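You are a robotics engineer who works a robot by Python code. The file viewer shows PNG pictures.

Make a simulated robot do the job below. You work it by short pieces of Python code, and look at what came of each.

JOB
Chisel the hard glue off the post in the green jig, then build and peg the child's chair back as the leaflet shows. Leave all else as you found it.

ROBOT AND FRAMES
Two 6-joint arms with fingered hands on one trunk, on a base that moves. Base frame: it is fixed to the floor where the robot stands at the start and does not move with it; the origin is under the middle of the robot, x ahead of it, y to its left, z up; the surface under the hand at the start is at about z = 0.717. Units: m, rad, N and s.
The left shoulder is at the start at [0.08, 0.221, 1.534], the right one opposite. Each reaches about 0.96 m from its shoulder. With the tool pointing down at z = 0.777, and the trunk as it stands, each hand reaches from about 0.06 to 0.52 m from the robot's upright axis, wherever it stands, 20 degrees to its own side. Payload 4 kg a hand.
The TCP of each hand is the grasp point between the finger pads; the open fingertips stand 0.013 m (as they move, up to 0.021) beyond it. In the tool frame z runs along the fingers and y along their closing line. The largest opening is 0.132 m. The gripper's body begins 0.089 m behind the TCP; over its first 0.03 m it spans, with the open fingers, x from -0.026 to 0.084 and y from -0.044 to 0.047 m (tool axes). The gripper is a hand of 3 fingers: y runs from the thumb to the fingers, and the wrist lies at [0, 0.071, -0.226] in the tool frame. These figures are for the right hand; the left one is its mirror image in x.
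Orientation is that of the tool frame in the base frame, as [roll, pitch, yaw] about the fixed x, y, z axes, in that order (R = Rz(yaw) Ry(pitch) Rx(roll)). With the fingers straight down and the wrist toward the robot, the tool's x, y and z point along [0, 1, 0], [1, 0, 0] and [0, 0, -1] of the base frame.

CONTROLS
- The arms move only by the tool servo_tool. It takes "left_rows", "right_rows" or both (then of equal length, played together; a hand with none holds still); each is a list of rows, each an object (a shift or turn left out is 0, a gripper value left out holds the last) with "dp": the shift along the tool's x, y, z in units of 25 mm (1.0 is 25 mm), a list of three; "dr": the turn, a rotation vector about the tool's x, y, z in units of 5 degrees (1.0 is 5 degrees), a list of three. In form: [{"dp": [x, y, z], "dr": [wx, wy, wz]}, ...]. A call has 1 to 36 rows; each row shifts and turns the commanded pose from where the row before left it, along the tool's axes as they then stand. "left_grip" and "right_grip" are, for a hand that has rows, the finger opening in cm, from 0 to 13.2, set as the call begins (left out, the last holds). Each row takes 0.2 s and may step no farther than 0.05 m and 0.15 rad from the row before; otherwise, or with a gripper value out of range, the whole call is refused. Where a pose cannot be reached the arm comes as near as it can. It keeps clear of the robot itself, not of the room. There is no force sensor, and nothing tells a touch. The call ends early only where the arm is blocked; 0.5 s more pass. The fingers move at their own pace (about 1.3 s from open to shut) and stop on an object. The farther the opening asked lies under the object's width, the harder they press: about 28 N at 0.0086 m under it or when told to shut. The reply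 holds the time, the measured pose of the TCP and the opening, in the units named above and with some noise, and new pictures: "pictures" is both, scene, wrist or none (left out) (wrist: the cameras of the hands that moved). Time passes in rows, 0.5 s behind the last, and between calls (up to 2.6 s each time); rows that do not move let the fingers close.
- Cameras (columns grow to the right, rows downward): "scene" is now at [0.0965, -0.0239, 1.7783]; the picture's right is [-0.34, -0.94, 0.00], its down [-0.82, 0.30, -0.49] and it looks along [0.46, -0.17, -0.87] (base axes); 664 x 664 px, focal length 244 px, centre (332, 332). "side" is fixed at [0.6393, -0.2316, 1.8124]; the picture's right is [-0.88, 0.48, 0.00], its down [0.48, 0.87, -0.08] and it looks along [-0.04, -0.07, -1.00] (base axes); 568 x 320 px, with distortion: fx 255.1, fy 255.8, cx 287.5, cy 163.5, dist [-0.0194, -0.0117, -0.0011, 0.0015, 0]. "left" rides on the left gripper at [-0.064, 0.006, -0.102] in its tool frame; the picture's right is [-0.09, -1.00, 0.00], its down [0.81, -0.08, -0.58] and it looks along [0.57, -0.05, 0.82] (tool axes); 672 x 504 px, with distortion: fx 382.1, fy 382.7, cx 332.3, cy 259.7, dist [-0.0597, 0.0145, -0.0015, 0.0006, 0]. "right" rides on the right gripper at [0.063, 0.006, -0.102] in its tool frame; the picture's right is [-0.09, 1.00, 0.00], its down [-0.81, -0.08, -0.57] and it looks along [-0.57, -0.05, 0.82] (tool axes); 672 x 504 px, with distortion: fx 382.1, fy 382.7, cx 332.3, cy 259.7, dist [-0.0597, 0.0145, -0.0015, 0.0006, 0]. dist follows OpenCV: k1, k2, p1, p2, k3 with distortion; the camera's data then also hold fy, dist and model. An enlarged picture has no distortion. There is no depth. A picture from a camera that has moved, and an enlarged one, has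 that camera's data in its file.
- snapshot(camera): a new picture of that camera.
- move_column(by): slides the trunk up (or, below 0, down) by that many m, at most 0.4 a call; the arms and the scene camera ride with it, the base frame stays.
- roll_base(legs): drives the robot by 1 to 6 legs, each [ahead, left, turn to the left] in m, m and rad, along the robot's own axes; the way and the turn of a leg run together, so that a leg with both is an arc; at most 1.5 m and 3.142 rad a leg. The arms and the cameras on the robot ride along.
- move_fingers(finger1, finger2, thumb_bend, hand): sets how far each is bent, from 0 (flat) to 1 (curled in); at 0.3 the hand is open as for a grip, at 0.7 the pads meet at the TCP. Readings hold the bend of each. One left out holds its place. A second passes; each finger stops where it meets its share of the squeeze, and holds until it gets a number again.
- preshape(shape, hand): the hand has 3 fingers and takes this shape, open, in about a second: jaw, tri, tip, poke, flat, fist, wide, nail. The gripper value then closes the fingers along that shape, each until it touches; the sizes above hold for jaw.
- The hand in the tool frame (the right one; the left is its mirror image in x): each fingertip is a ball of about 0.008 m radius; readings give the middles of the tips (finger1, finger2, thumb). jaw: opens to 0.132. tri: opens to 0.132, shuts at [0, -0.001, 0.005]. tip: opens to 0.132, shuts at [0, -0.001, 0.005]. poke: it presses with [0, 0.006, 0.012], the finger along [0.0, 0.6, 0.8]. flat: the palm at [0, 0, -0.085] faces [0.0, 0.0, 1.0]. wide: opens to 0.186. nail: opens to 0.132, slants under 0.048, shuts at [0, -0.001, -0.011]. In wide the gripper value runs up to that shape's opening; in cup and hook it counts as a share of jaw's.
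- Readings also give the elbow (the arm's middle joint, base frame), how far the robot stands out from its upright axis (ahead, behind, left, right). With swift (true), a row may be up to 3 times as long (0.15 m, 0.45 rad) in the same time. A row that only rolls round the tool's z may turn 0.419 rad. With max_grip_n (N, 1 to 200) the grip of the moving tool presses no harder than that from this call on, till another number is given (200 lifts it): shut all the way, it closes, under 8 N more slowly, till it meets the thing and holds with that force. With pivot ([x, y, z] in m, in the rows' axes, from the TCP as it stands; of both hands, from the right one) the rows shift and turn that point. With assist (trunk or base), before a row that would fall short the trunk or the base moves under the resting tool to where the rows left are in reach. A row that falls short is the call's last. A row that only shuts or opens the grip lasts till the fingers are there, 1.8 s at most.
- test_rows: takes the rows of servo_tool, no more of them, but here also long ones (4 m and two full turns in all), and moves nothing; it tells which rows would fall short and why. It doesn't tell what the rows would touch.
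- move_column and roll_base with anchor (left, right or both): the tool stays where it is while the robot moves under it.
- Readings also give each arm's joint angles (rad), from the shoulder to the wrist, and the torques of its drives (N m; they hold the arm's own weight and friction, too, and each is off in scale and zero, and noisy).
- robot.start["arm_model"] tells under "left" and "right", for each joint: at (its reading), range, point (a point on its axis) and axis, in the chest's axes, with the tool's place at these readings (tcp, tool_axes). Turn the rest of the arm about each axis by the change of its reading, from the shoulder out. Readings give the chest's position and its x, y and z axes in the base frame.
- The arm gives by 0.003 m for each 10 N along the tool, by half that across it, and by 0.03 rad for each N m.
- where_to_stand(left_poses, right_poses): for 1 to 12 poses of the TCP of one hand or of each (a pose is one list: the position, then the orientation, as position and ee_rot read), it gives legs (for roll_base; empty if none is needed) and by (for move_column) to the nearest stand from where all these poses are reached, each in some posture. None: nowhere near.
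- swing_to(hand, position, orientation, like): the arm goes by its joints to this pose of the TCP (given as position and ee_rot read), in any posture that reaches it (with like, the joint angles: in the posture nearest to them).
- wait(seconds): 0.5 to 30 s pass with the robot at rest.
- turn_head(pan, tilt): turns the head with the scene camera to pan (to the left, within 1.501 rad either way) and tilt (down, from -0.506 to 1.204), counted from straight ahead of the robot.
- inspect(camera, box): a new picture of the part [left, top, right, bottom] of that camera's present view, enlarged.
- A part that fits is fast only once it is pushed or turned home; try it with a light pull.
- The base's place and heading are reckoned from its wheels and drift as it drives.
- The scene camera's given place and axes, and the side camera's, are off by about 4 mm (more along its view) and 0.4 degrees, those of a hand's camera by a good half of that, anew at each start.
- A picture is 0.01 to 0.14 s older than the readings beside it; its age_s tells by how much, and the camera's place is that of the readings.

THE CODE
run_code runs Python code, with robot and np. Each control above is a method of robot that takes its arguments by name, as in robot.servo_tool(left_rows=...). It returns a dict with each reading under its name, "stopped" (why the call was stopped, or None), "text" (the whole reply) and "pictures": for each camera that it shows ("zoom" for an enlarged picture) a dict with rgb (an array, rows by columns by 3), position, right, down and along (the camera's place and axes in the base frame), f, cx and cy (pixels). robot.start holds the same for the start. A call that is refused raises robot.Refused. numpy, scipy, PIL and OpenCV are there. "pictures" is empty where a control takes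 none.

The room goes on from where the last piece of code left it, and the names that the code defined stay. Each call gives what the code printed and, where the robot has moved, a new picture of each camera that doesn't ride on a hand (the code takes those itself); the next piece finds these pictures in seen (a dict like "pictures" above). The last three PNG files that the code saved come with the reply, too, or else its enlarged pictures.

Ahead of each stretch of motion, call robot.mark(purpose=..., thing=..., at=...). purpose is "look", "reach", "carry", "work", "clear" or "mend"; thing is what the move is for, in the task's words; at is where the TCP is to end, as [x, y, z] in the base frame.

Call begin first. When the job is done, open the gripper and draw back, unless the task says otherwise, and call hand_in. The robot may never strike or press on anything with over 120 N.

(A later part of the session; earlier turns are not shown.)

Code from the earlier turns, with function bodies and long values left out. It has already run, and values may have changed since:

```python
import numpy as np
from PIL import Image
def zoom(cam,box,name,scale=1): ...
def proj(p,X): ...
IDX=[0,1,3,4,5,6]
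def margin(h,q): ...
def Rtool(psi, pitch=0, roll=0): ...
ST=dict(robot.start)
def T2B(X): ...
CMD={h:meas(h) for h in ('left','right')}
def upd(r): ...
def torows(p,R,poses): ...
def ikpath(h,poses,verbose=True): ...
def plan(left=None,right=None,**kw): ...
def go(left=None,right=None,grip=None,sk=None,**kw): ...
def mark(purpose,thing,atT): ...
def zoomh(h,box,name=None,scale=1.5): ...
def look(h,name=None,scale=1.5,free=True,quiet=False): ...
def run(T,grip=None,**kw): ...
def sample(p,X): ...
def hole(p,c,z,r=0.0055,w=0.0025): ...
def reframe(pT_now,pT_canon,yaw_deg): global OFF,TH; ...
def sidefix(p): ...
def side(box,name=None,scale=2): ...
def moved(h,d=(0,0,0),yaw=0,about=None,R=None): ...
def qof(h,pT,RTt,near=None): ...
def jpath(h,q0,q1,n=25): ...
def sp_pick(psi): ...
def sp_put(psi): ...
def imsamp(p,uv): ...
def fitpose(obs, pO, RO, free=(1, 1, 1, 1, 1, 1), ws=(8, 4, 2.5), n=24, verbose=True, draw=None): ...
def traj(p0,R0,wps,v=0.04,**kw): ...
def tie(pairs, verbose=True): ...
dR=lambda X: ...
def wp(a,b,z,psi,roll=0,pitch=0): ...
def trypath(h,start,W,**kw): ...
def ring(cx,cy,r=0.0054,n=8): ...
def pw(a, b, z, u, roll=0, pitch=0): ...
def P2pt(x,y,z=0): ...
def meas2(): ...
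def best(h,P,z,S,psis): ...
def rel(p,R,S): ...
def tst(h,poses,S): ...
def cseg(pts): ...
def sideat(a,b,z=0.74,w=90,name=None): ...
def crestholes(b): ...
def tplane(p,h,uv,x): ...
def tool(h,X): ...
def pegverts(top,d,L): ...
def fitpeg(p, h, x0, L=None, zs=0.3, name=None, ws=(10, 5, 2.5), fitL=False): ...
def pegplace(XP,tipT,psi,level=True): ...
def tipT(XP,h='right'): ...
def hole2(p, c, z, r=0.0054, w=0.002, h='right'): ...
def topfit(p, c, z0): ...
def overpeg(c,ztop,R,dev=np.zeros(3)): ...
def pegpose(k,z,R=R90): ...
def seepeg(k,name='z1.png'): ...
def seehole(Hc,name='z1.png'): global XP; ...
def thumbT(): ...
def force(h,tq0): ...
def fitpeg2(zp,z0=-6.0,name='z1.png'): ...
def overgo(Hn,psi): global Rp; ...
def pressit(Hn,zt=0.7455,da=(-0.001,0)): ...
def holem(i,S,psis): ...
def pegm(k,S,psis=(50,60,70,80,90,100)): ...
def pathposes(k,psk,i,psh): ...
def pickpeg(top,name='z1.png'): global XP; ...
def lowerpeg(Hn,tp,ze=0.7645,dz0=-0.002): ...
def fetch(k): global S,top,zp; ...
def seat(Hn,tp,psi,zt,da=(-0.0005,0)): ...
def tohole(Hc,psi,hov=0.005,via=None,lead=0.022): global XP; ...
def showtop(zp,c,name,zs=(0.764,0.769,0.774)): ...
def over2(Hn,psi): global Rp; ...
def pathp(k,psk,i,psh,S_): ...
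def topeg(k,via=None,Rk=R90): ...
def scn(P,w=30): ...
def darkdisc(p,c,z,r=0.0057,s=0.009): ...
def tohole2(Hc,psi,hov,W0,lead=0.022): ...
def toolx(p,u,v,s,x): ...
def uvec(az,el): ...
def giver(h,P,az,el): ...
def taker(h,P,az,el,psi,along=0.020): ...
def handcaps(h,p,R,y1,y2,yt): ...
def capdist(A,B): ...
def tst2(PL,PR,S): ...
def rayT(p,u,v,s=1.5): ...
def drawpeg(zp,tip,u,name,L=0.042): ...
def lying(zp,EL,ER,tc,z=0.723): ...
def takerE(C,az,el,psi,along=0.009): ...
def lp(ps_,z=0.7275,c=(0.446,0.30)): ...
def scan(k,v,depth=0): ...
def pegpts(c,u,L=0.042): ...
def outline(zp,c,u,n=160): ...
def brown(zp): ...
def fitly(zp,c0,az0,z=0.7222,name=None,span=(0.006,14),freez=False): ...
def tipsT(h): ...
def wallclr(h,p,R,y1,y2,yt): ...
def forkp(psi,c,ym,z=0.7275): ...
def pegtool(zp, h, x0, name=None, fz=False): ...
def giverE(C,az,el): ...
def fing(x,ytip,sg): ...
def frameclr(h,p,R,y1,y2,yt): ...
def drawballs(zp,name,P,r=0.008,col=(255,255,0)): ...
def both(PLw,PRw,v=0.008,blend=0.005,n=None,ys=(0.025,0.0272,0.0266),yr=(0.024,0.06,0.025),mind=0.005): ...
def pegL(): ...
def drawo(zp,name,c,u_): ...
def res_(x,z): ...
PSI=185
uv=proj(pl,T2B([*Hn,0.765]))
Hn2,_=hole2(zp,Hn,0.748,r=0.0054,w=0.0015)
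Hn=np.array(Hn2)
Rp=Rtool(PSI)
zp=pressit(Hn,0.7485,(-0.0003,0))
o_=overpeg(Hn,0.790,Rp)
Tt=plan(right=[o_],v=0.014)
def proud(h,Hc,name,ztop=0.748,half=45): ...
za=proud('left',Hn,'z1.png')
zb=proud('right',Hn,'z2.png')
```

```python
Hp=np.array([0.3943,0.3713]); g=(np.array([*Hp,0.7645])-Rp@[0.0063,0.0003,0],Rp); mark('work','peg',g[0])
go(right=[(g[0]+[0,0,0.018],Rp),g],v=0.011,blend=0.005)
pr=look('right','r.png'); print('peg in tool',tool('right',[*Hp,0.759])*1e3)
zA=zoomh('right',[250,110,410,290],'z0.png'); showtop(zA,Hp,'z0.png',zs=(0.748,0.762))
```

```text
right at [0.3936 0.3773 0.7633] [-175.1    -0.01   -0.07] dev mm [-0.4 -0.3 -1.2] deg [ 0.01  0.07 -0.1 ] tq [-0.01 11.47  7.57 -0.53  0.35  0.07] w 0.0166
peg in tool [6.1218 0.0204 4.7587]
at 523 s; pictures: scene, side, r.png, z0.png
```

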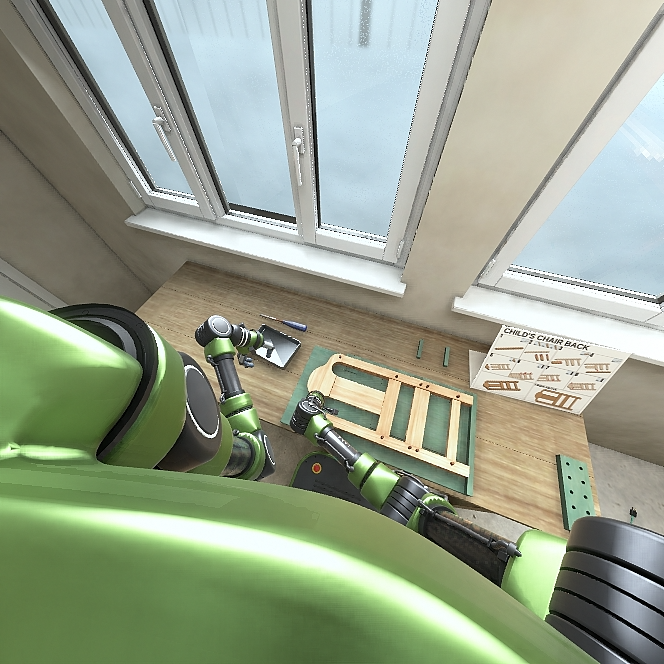

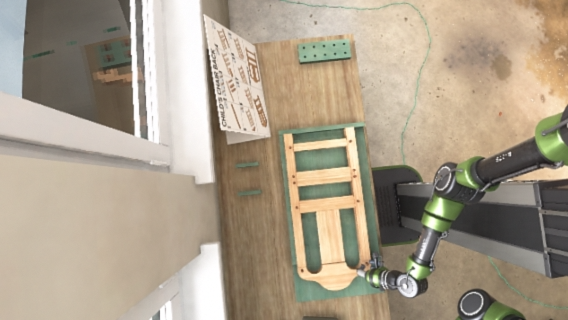

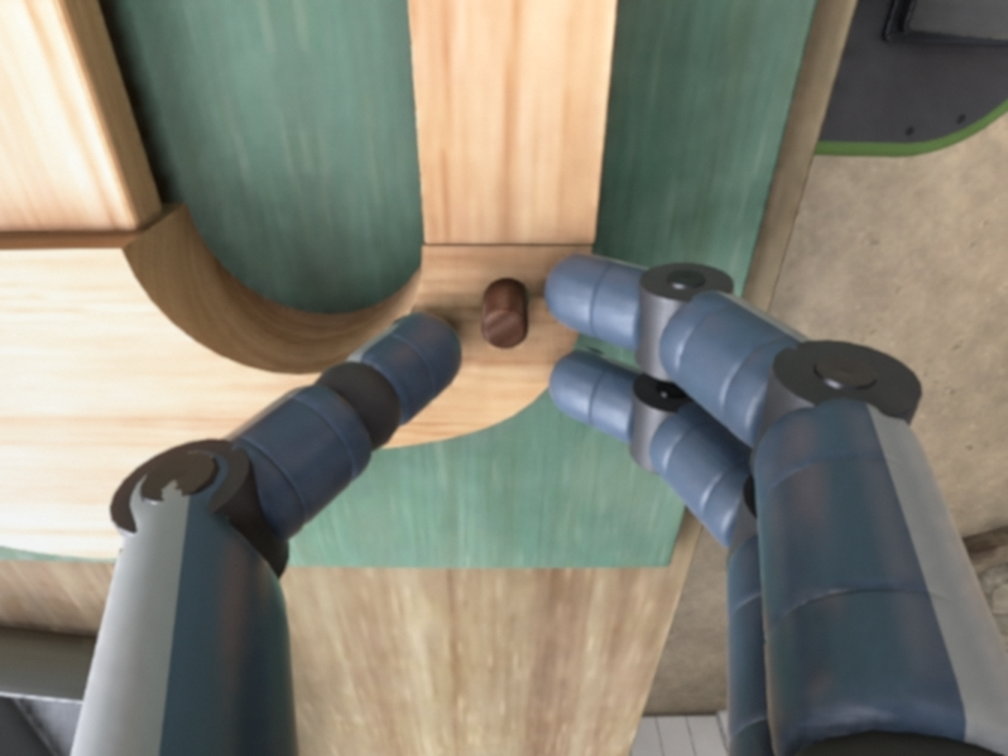

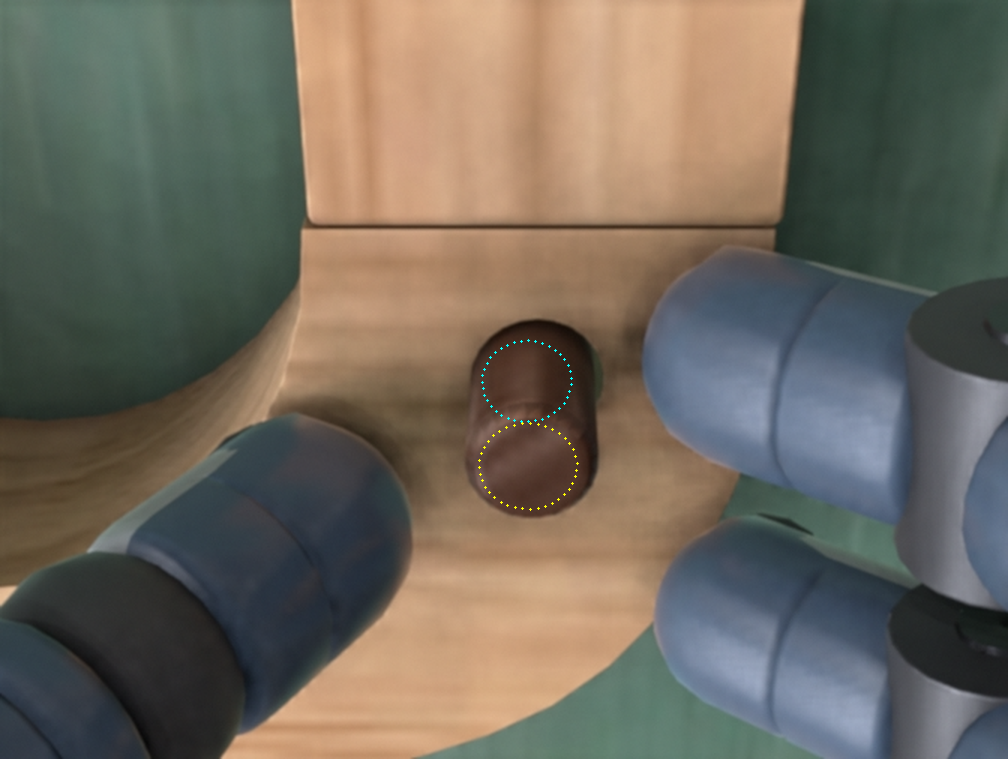

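```python
upd(robot.move_fingers(finger1=0.695,thumb_bend=0.695,hand='right')); print(ST['right_fingertips'],ST['right_bend'])
pr=look('right',free=False); pl=look('left',quiet=True); bx=[uv[0]-50,uv[1]-44,uv[0]+50,uv[1]+31]; zA=zoomh('left',bx,'z0.png'); tq0=np.array(ST['right_joint torques'])[IDX]
go(right=[moved('right',(0,0,0.004))],v=0.002)
pr=look('right',free=False); zB=zoomh('left',bx,'z1.png'); zC=zoomh('right',[250,110,410,290],'z2.png'); print(force('right',tq0),ST['right_fingertips'])
```

```text
[[0.0118, 0.0111, 0.0067], [-0.0121, 0.0164, 0.0059], [-0.0004, -0.0104, 0.0045]] [0.68, 0.64, 0.69]
  right at [0.393  0.3773 0.7633] [-175.1    -0.01   -0.09] dev mm [-0.8 -0.1 -0.4] deg [ 0.    0.05 -0.04] tq [ 0.76 11.12  7.59 -0.66  0.36  0.07] w 0.0091
  right at [0.3925 0.3769 0.768 ] [-175.06    0.01   -0.1 ] dev mm [-1.3 -0.5  0.2] deg [-0.02  0.06  0.  ] tq [ 1.3  11.53  7.53 -0.52  0.44  0.03] w 0.0096
[ 0.54  0.41 -0.06  0.14  0.08 -0.04] [[0.0119, 0.0087, 0.0053], [-0.0121, 0.0164, 0.0059], [-0.0002, -0.0127, 0.0044]]
at 527 s; pictures: scene, side, z0.png, z1.png, z2.png
```

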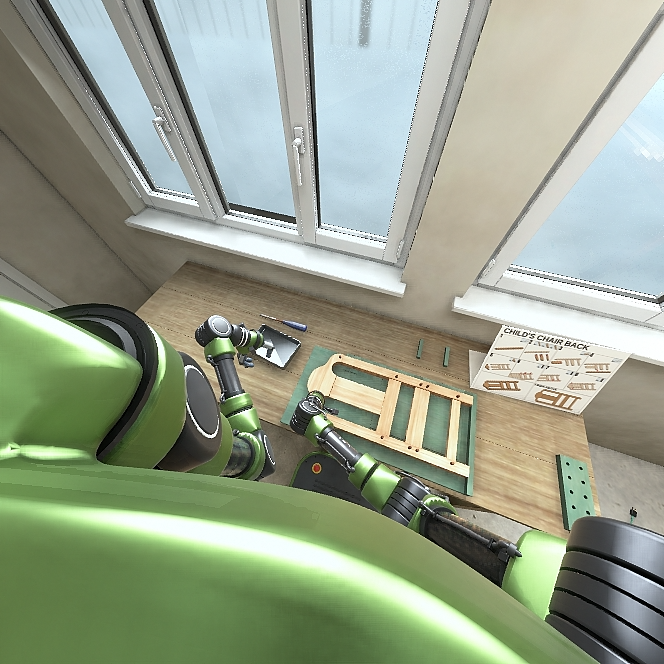

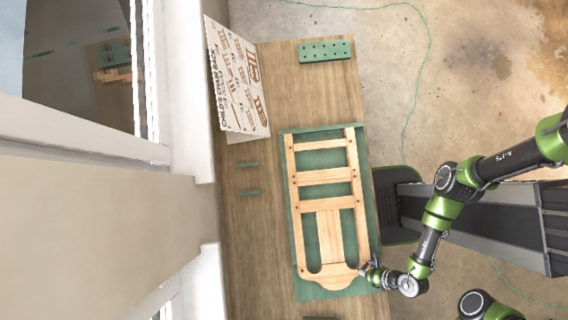

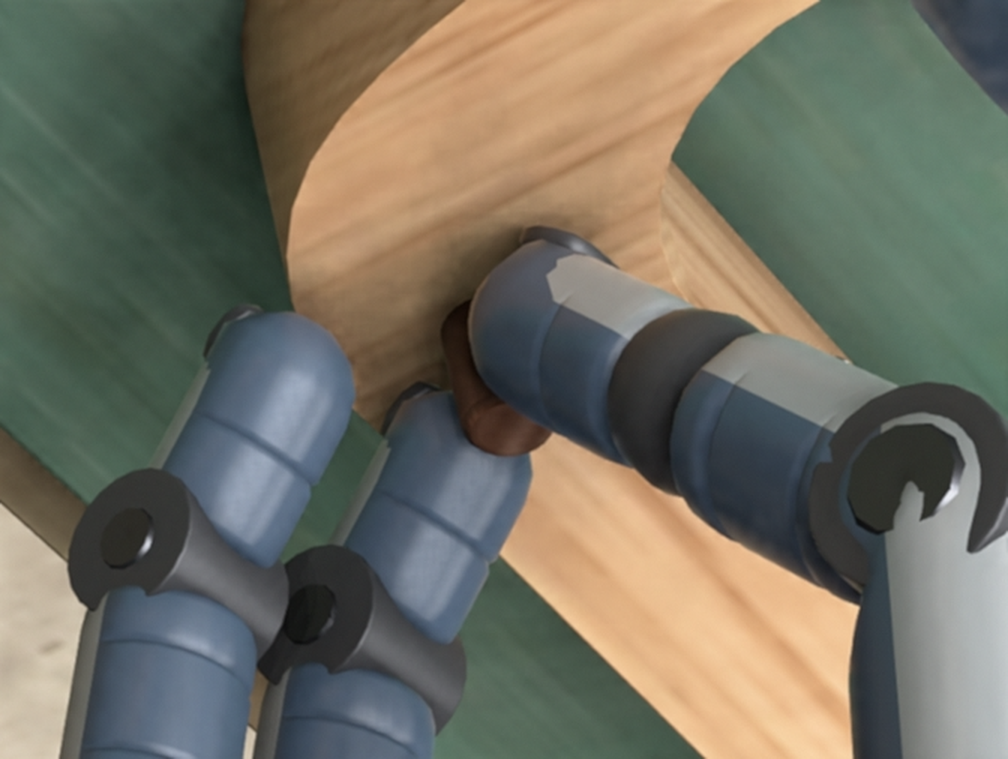

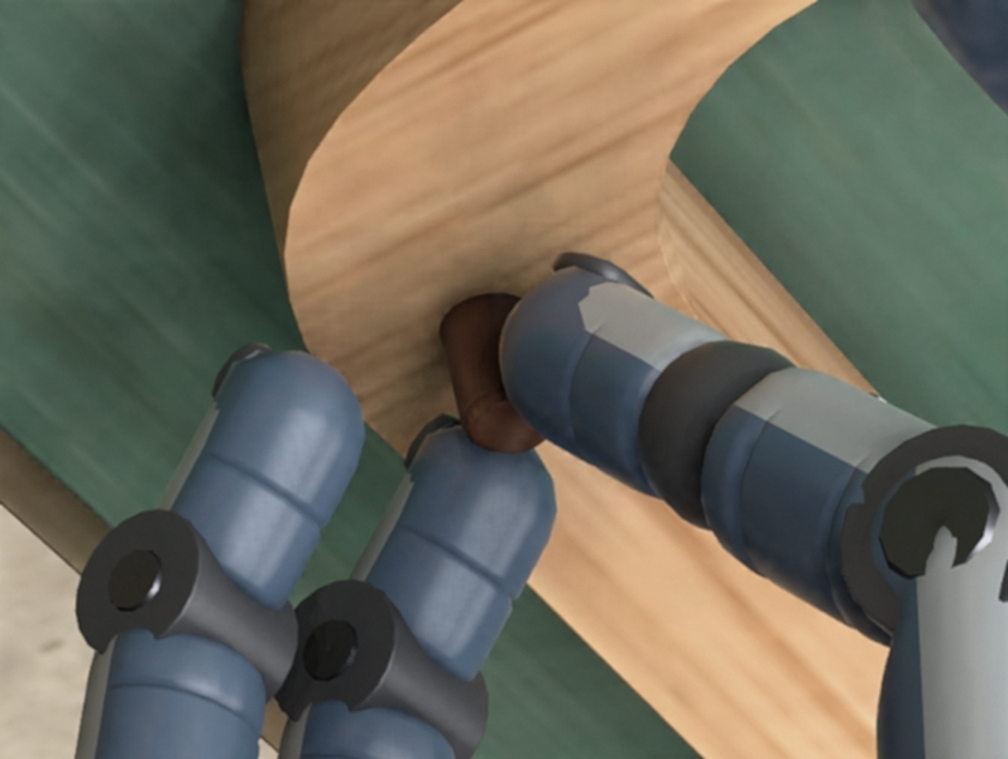

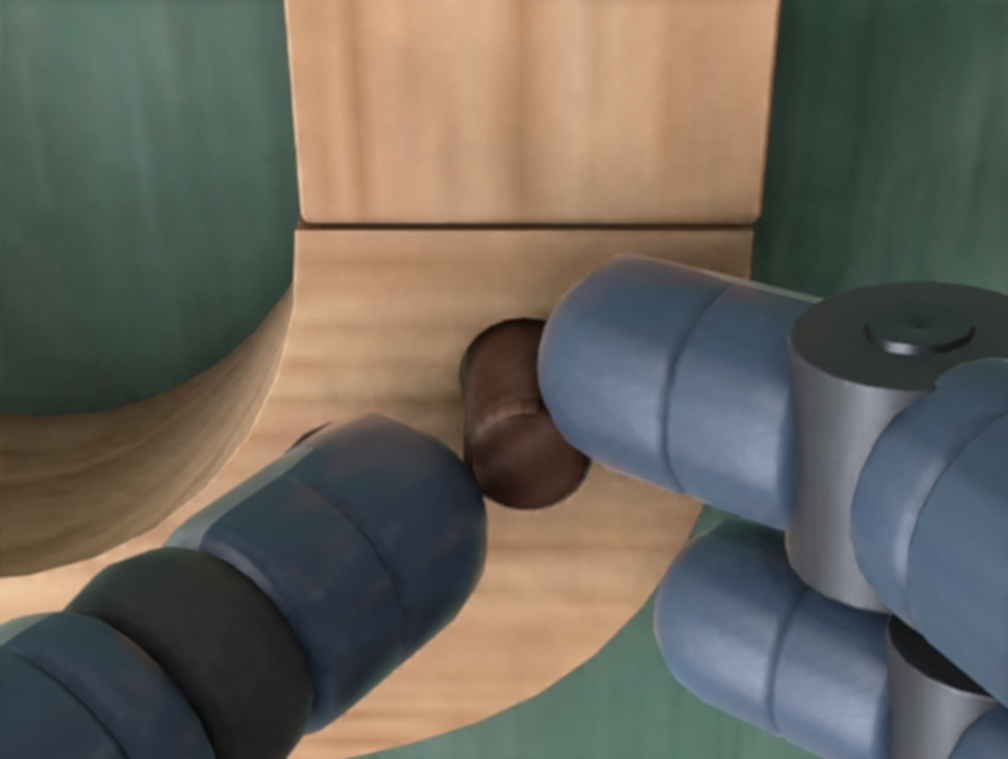

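```python
fin=(np.array([0.40,0.0,1.0]),Rtool(185)); mark('clear','chair back',fin[0])
TR=[CMD['right']]*2+list(plan(right=[moved('right',(0,0,0.07)),fin],v=0.04,blend=0.04)['right'])
TL=list(plan(left=[moved('left',(-0.02,0.02,0.06))],v=0.02,n=len(TR))['left'])
print(len(TL),len(TR),[round(float(min(margin(h,x).min() for x in ikpath(h,t_,False))),2) for h,t_ in (('left',TL),('right',TR))])
r=run({'left':TL,'right':TR},grip={'right':11.0,'left':11.0},max_grip_n=200)
pr=look('right','r.png'); pl=look('left','l.png'); print(ST['right_width'],ST['left_width'])
zs=zoom('side',[255,110,405,320],'z0.png',1.5)
```

```text
16 16 [0.05, -0.22]
Traceback (most recent call last):
  File "code324", line 5, in <module>
    r=run({'left':TL,'right':TR},grip={'right':11.0,'left':11.0},max_grip_n=200)
  File "code71", line 9, in run
    if not tx.startswith('every row is in reach'): raise Exception('not run: '+tx[:500])
                                                   ^^^^^^^^^^^^^^^^^^^^^^^^^^^^^^^^^^^^^
Exception: not run: right hand would fall short: row 15, 16 (row 15: joint 6 at its end (1 is at the shoulder); short by 0.019 m and 0.0 rad; no clear posture reaches the last pose from here; it does with the base -0.071 m ahead and 0.071 to the left; it does with the tool turned by [-0.087, -0.244, 0.0] rad about the base axes; with assist the robot looks for a place from which the rows are in reach)
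left fingertips at the last pose, as now bent (base frame): [[0.668, 0.441, 0.979], [0.646, 0.433, 0.979], [0.681,
at 527 s; pictures: scene, side
```

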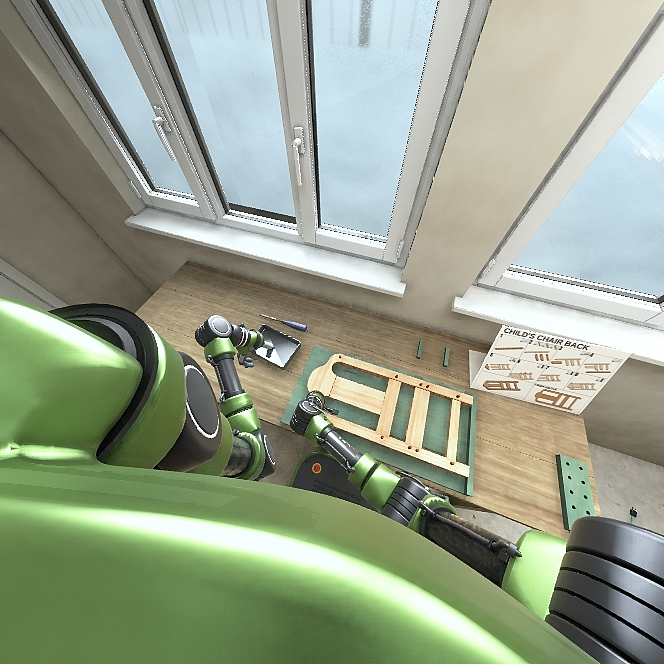

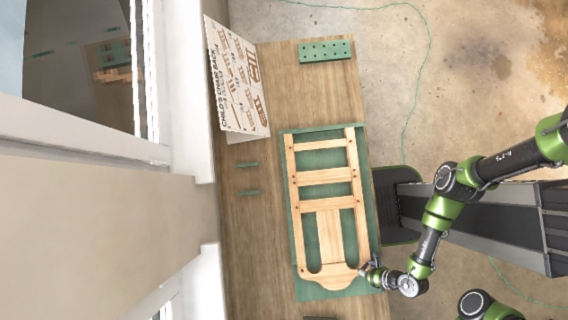

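```python
for P_,ps_ in (([0.42,0.05,0.96],165),([0.42,0.10,0.96],165),([0.42,0.15,0.95],170),([0.42,0.22,0.95],175)):
    fin=(np.array(P_),Rtool(ps_)); TR=[CMD['right']]*2+list(plan(right=[moved('right',(0,0,0.07)),fin],v=0.04,blend=0.04)['right'])
    qs=ikpath('right',TR,False); m_=-1 if qs is None else min(margin('right',x).min() for x in qs); print(P_,round(float(m_),2))
    if m_>0.1: break
assert m_>0.1
mark('clear','chair back',fin[0])
r=run({'left':[CMD['left']]*len(TR),'right':TR},grip={'right':11.0,'left':11.0},max_grip_n=200)
pr=look('right','r.png'); pl=look('left','l.png'); print(ST['right_width'],ST['left_width'])
zs=zoom('side',[255,110,405,320],'z0.png',1.5)
```

```text
[0.42, 0.05, 0.96] 0.21
  right at [0.4183 0.0491 0.9602] [164.88   0.08  -0.1 ] dev mm [-1.7 -0.9  0.2] deg [-0.05  0.11 -0.12] tq [ 0.26 -0.04  8.32 -0.23  0.49  0.02] w 0.1101
  left at [0.469  0.6215 0.9241] [135.17   0.18   0.2 ] dev mm [ 0.5 -0.4  0.2] deg [ 0.04  0.03 -0.01] tq [-0.43  5.49  9.57  0.3   0.06  0.15] w 0.1095
0.1101 0.1095
at 531 s; pictures: scene, side, r.png, l.png, z0.png
```

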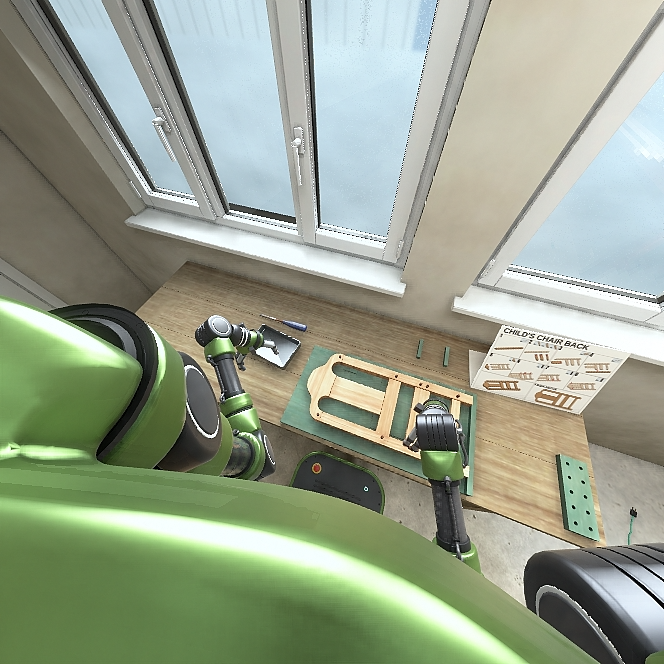

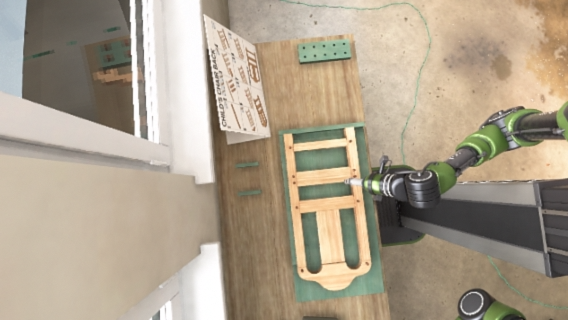

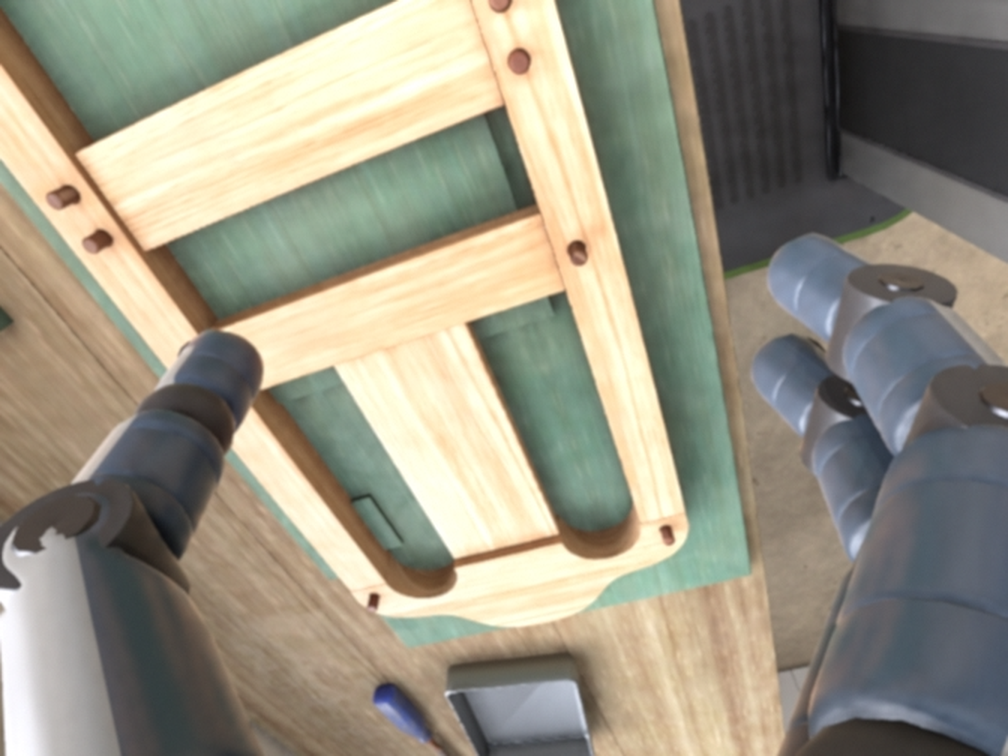

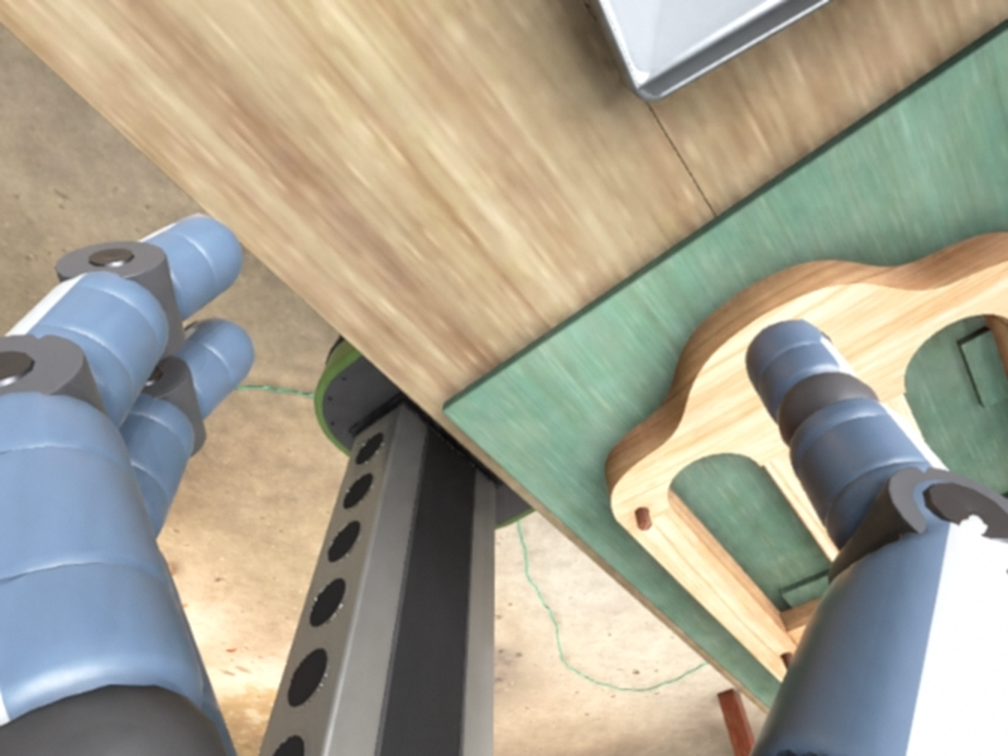

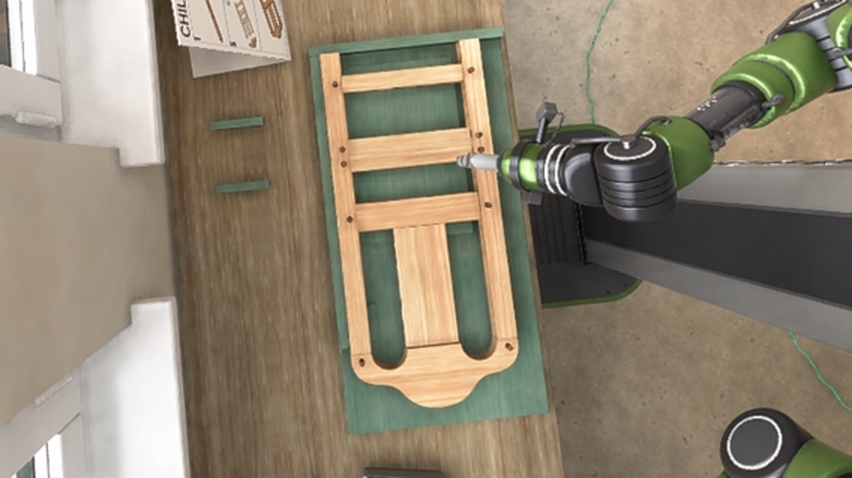

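```python
z_=zoom('scene',[478,318,638,424],'z0.png',1.8)
z_=zoom('side',[196,8,282,150],'z1.png',1.8)
z_=zoom('side',[280,120,392,302],'z2.png',1.8)
```

```text
at 531 s; pictures: z0.png, z1.png, z2.png
```

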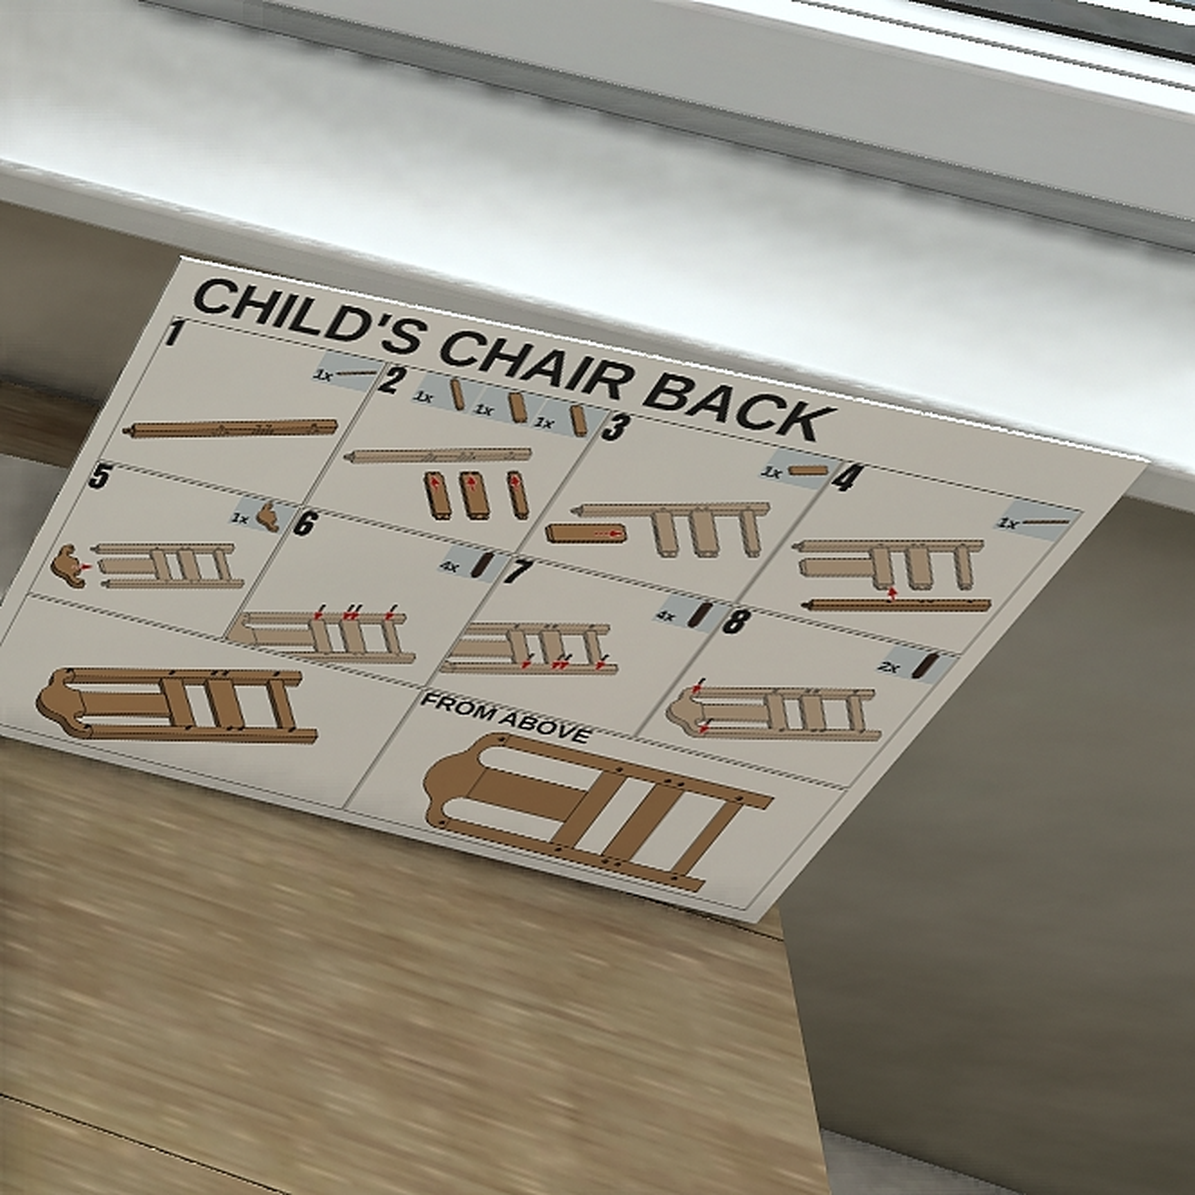

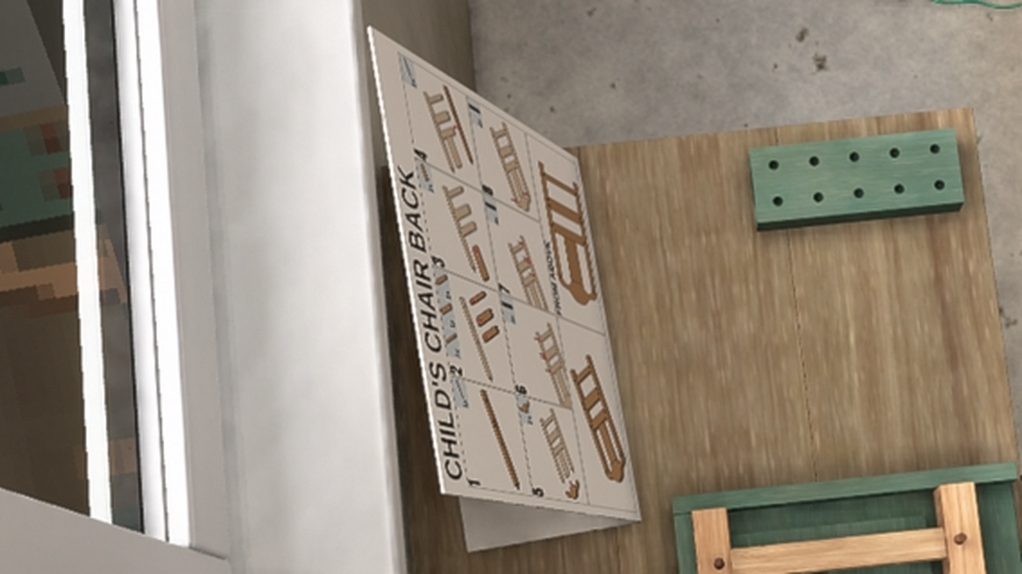

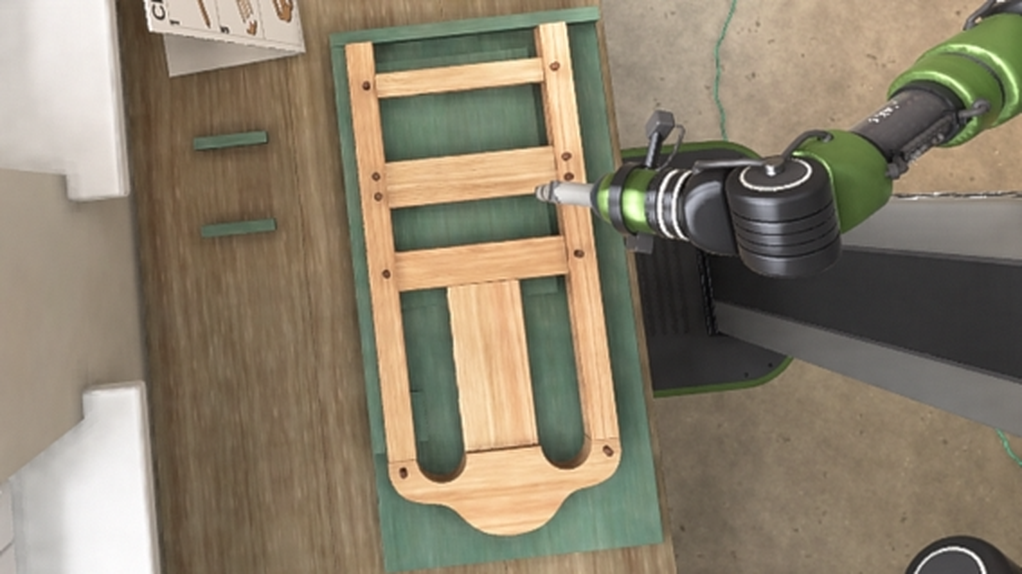

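```python
s0=robot.start['pictures']['side']['rgb']; s1=robot.snapshot(camera='side')['pictures']['side']['rgb']
Image.fromarray(np.concatenate([s0[:,180:460],s1[:,180:460]],1)).resize((1400,800),Image.LANCZOS).save('z0.png')
z_=zoom('scene',[200,290,360,400],'z1.png',1.5)
```

```text
at 531 s; pictures: z0.png, z1.png
```

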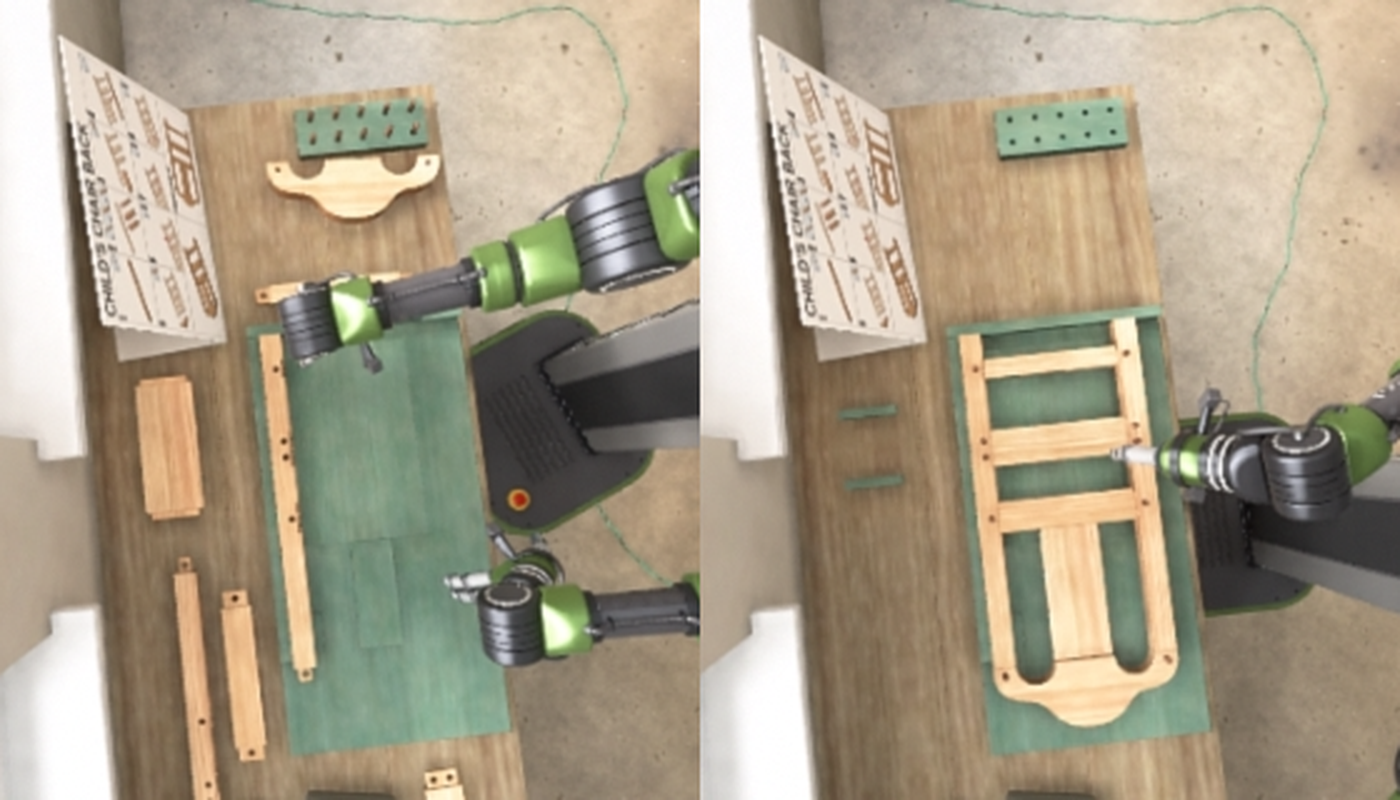

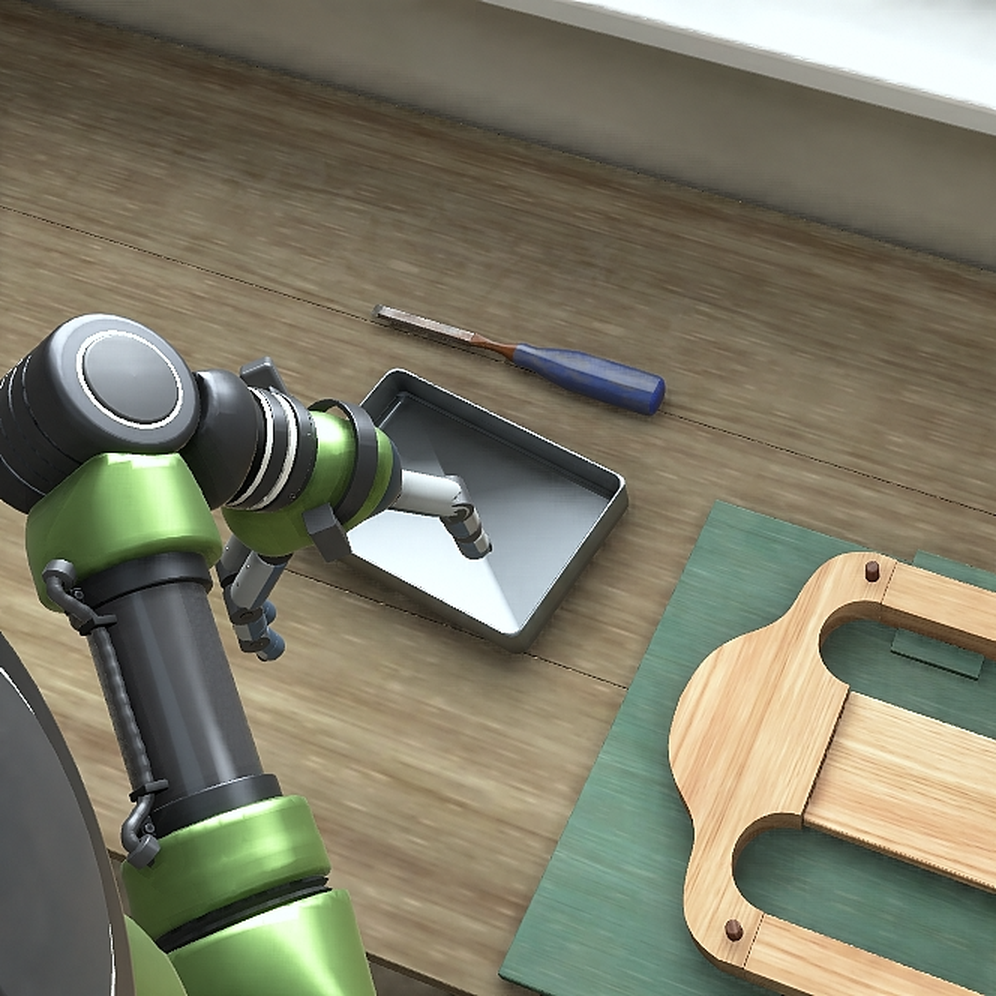

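Request:
hand_in()

```text
Handed in.
```

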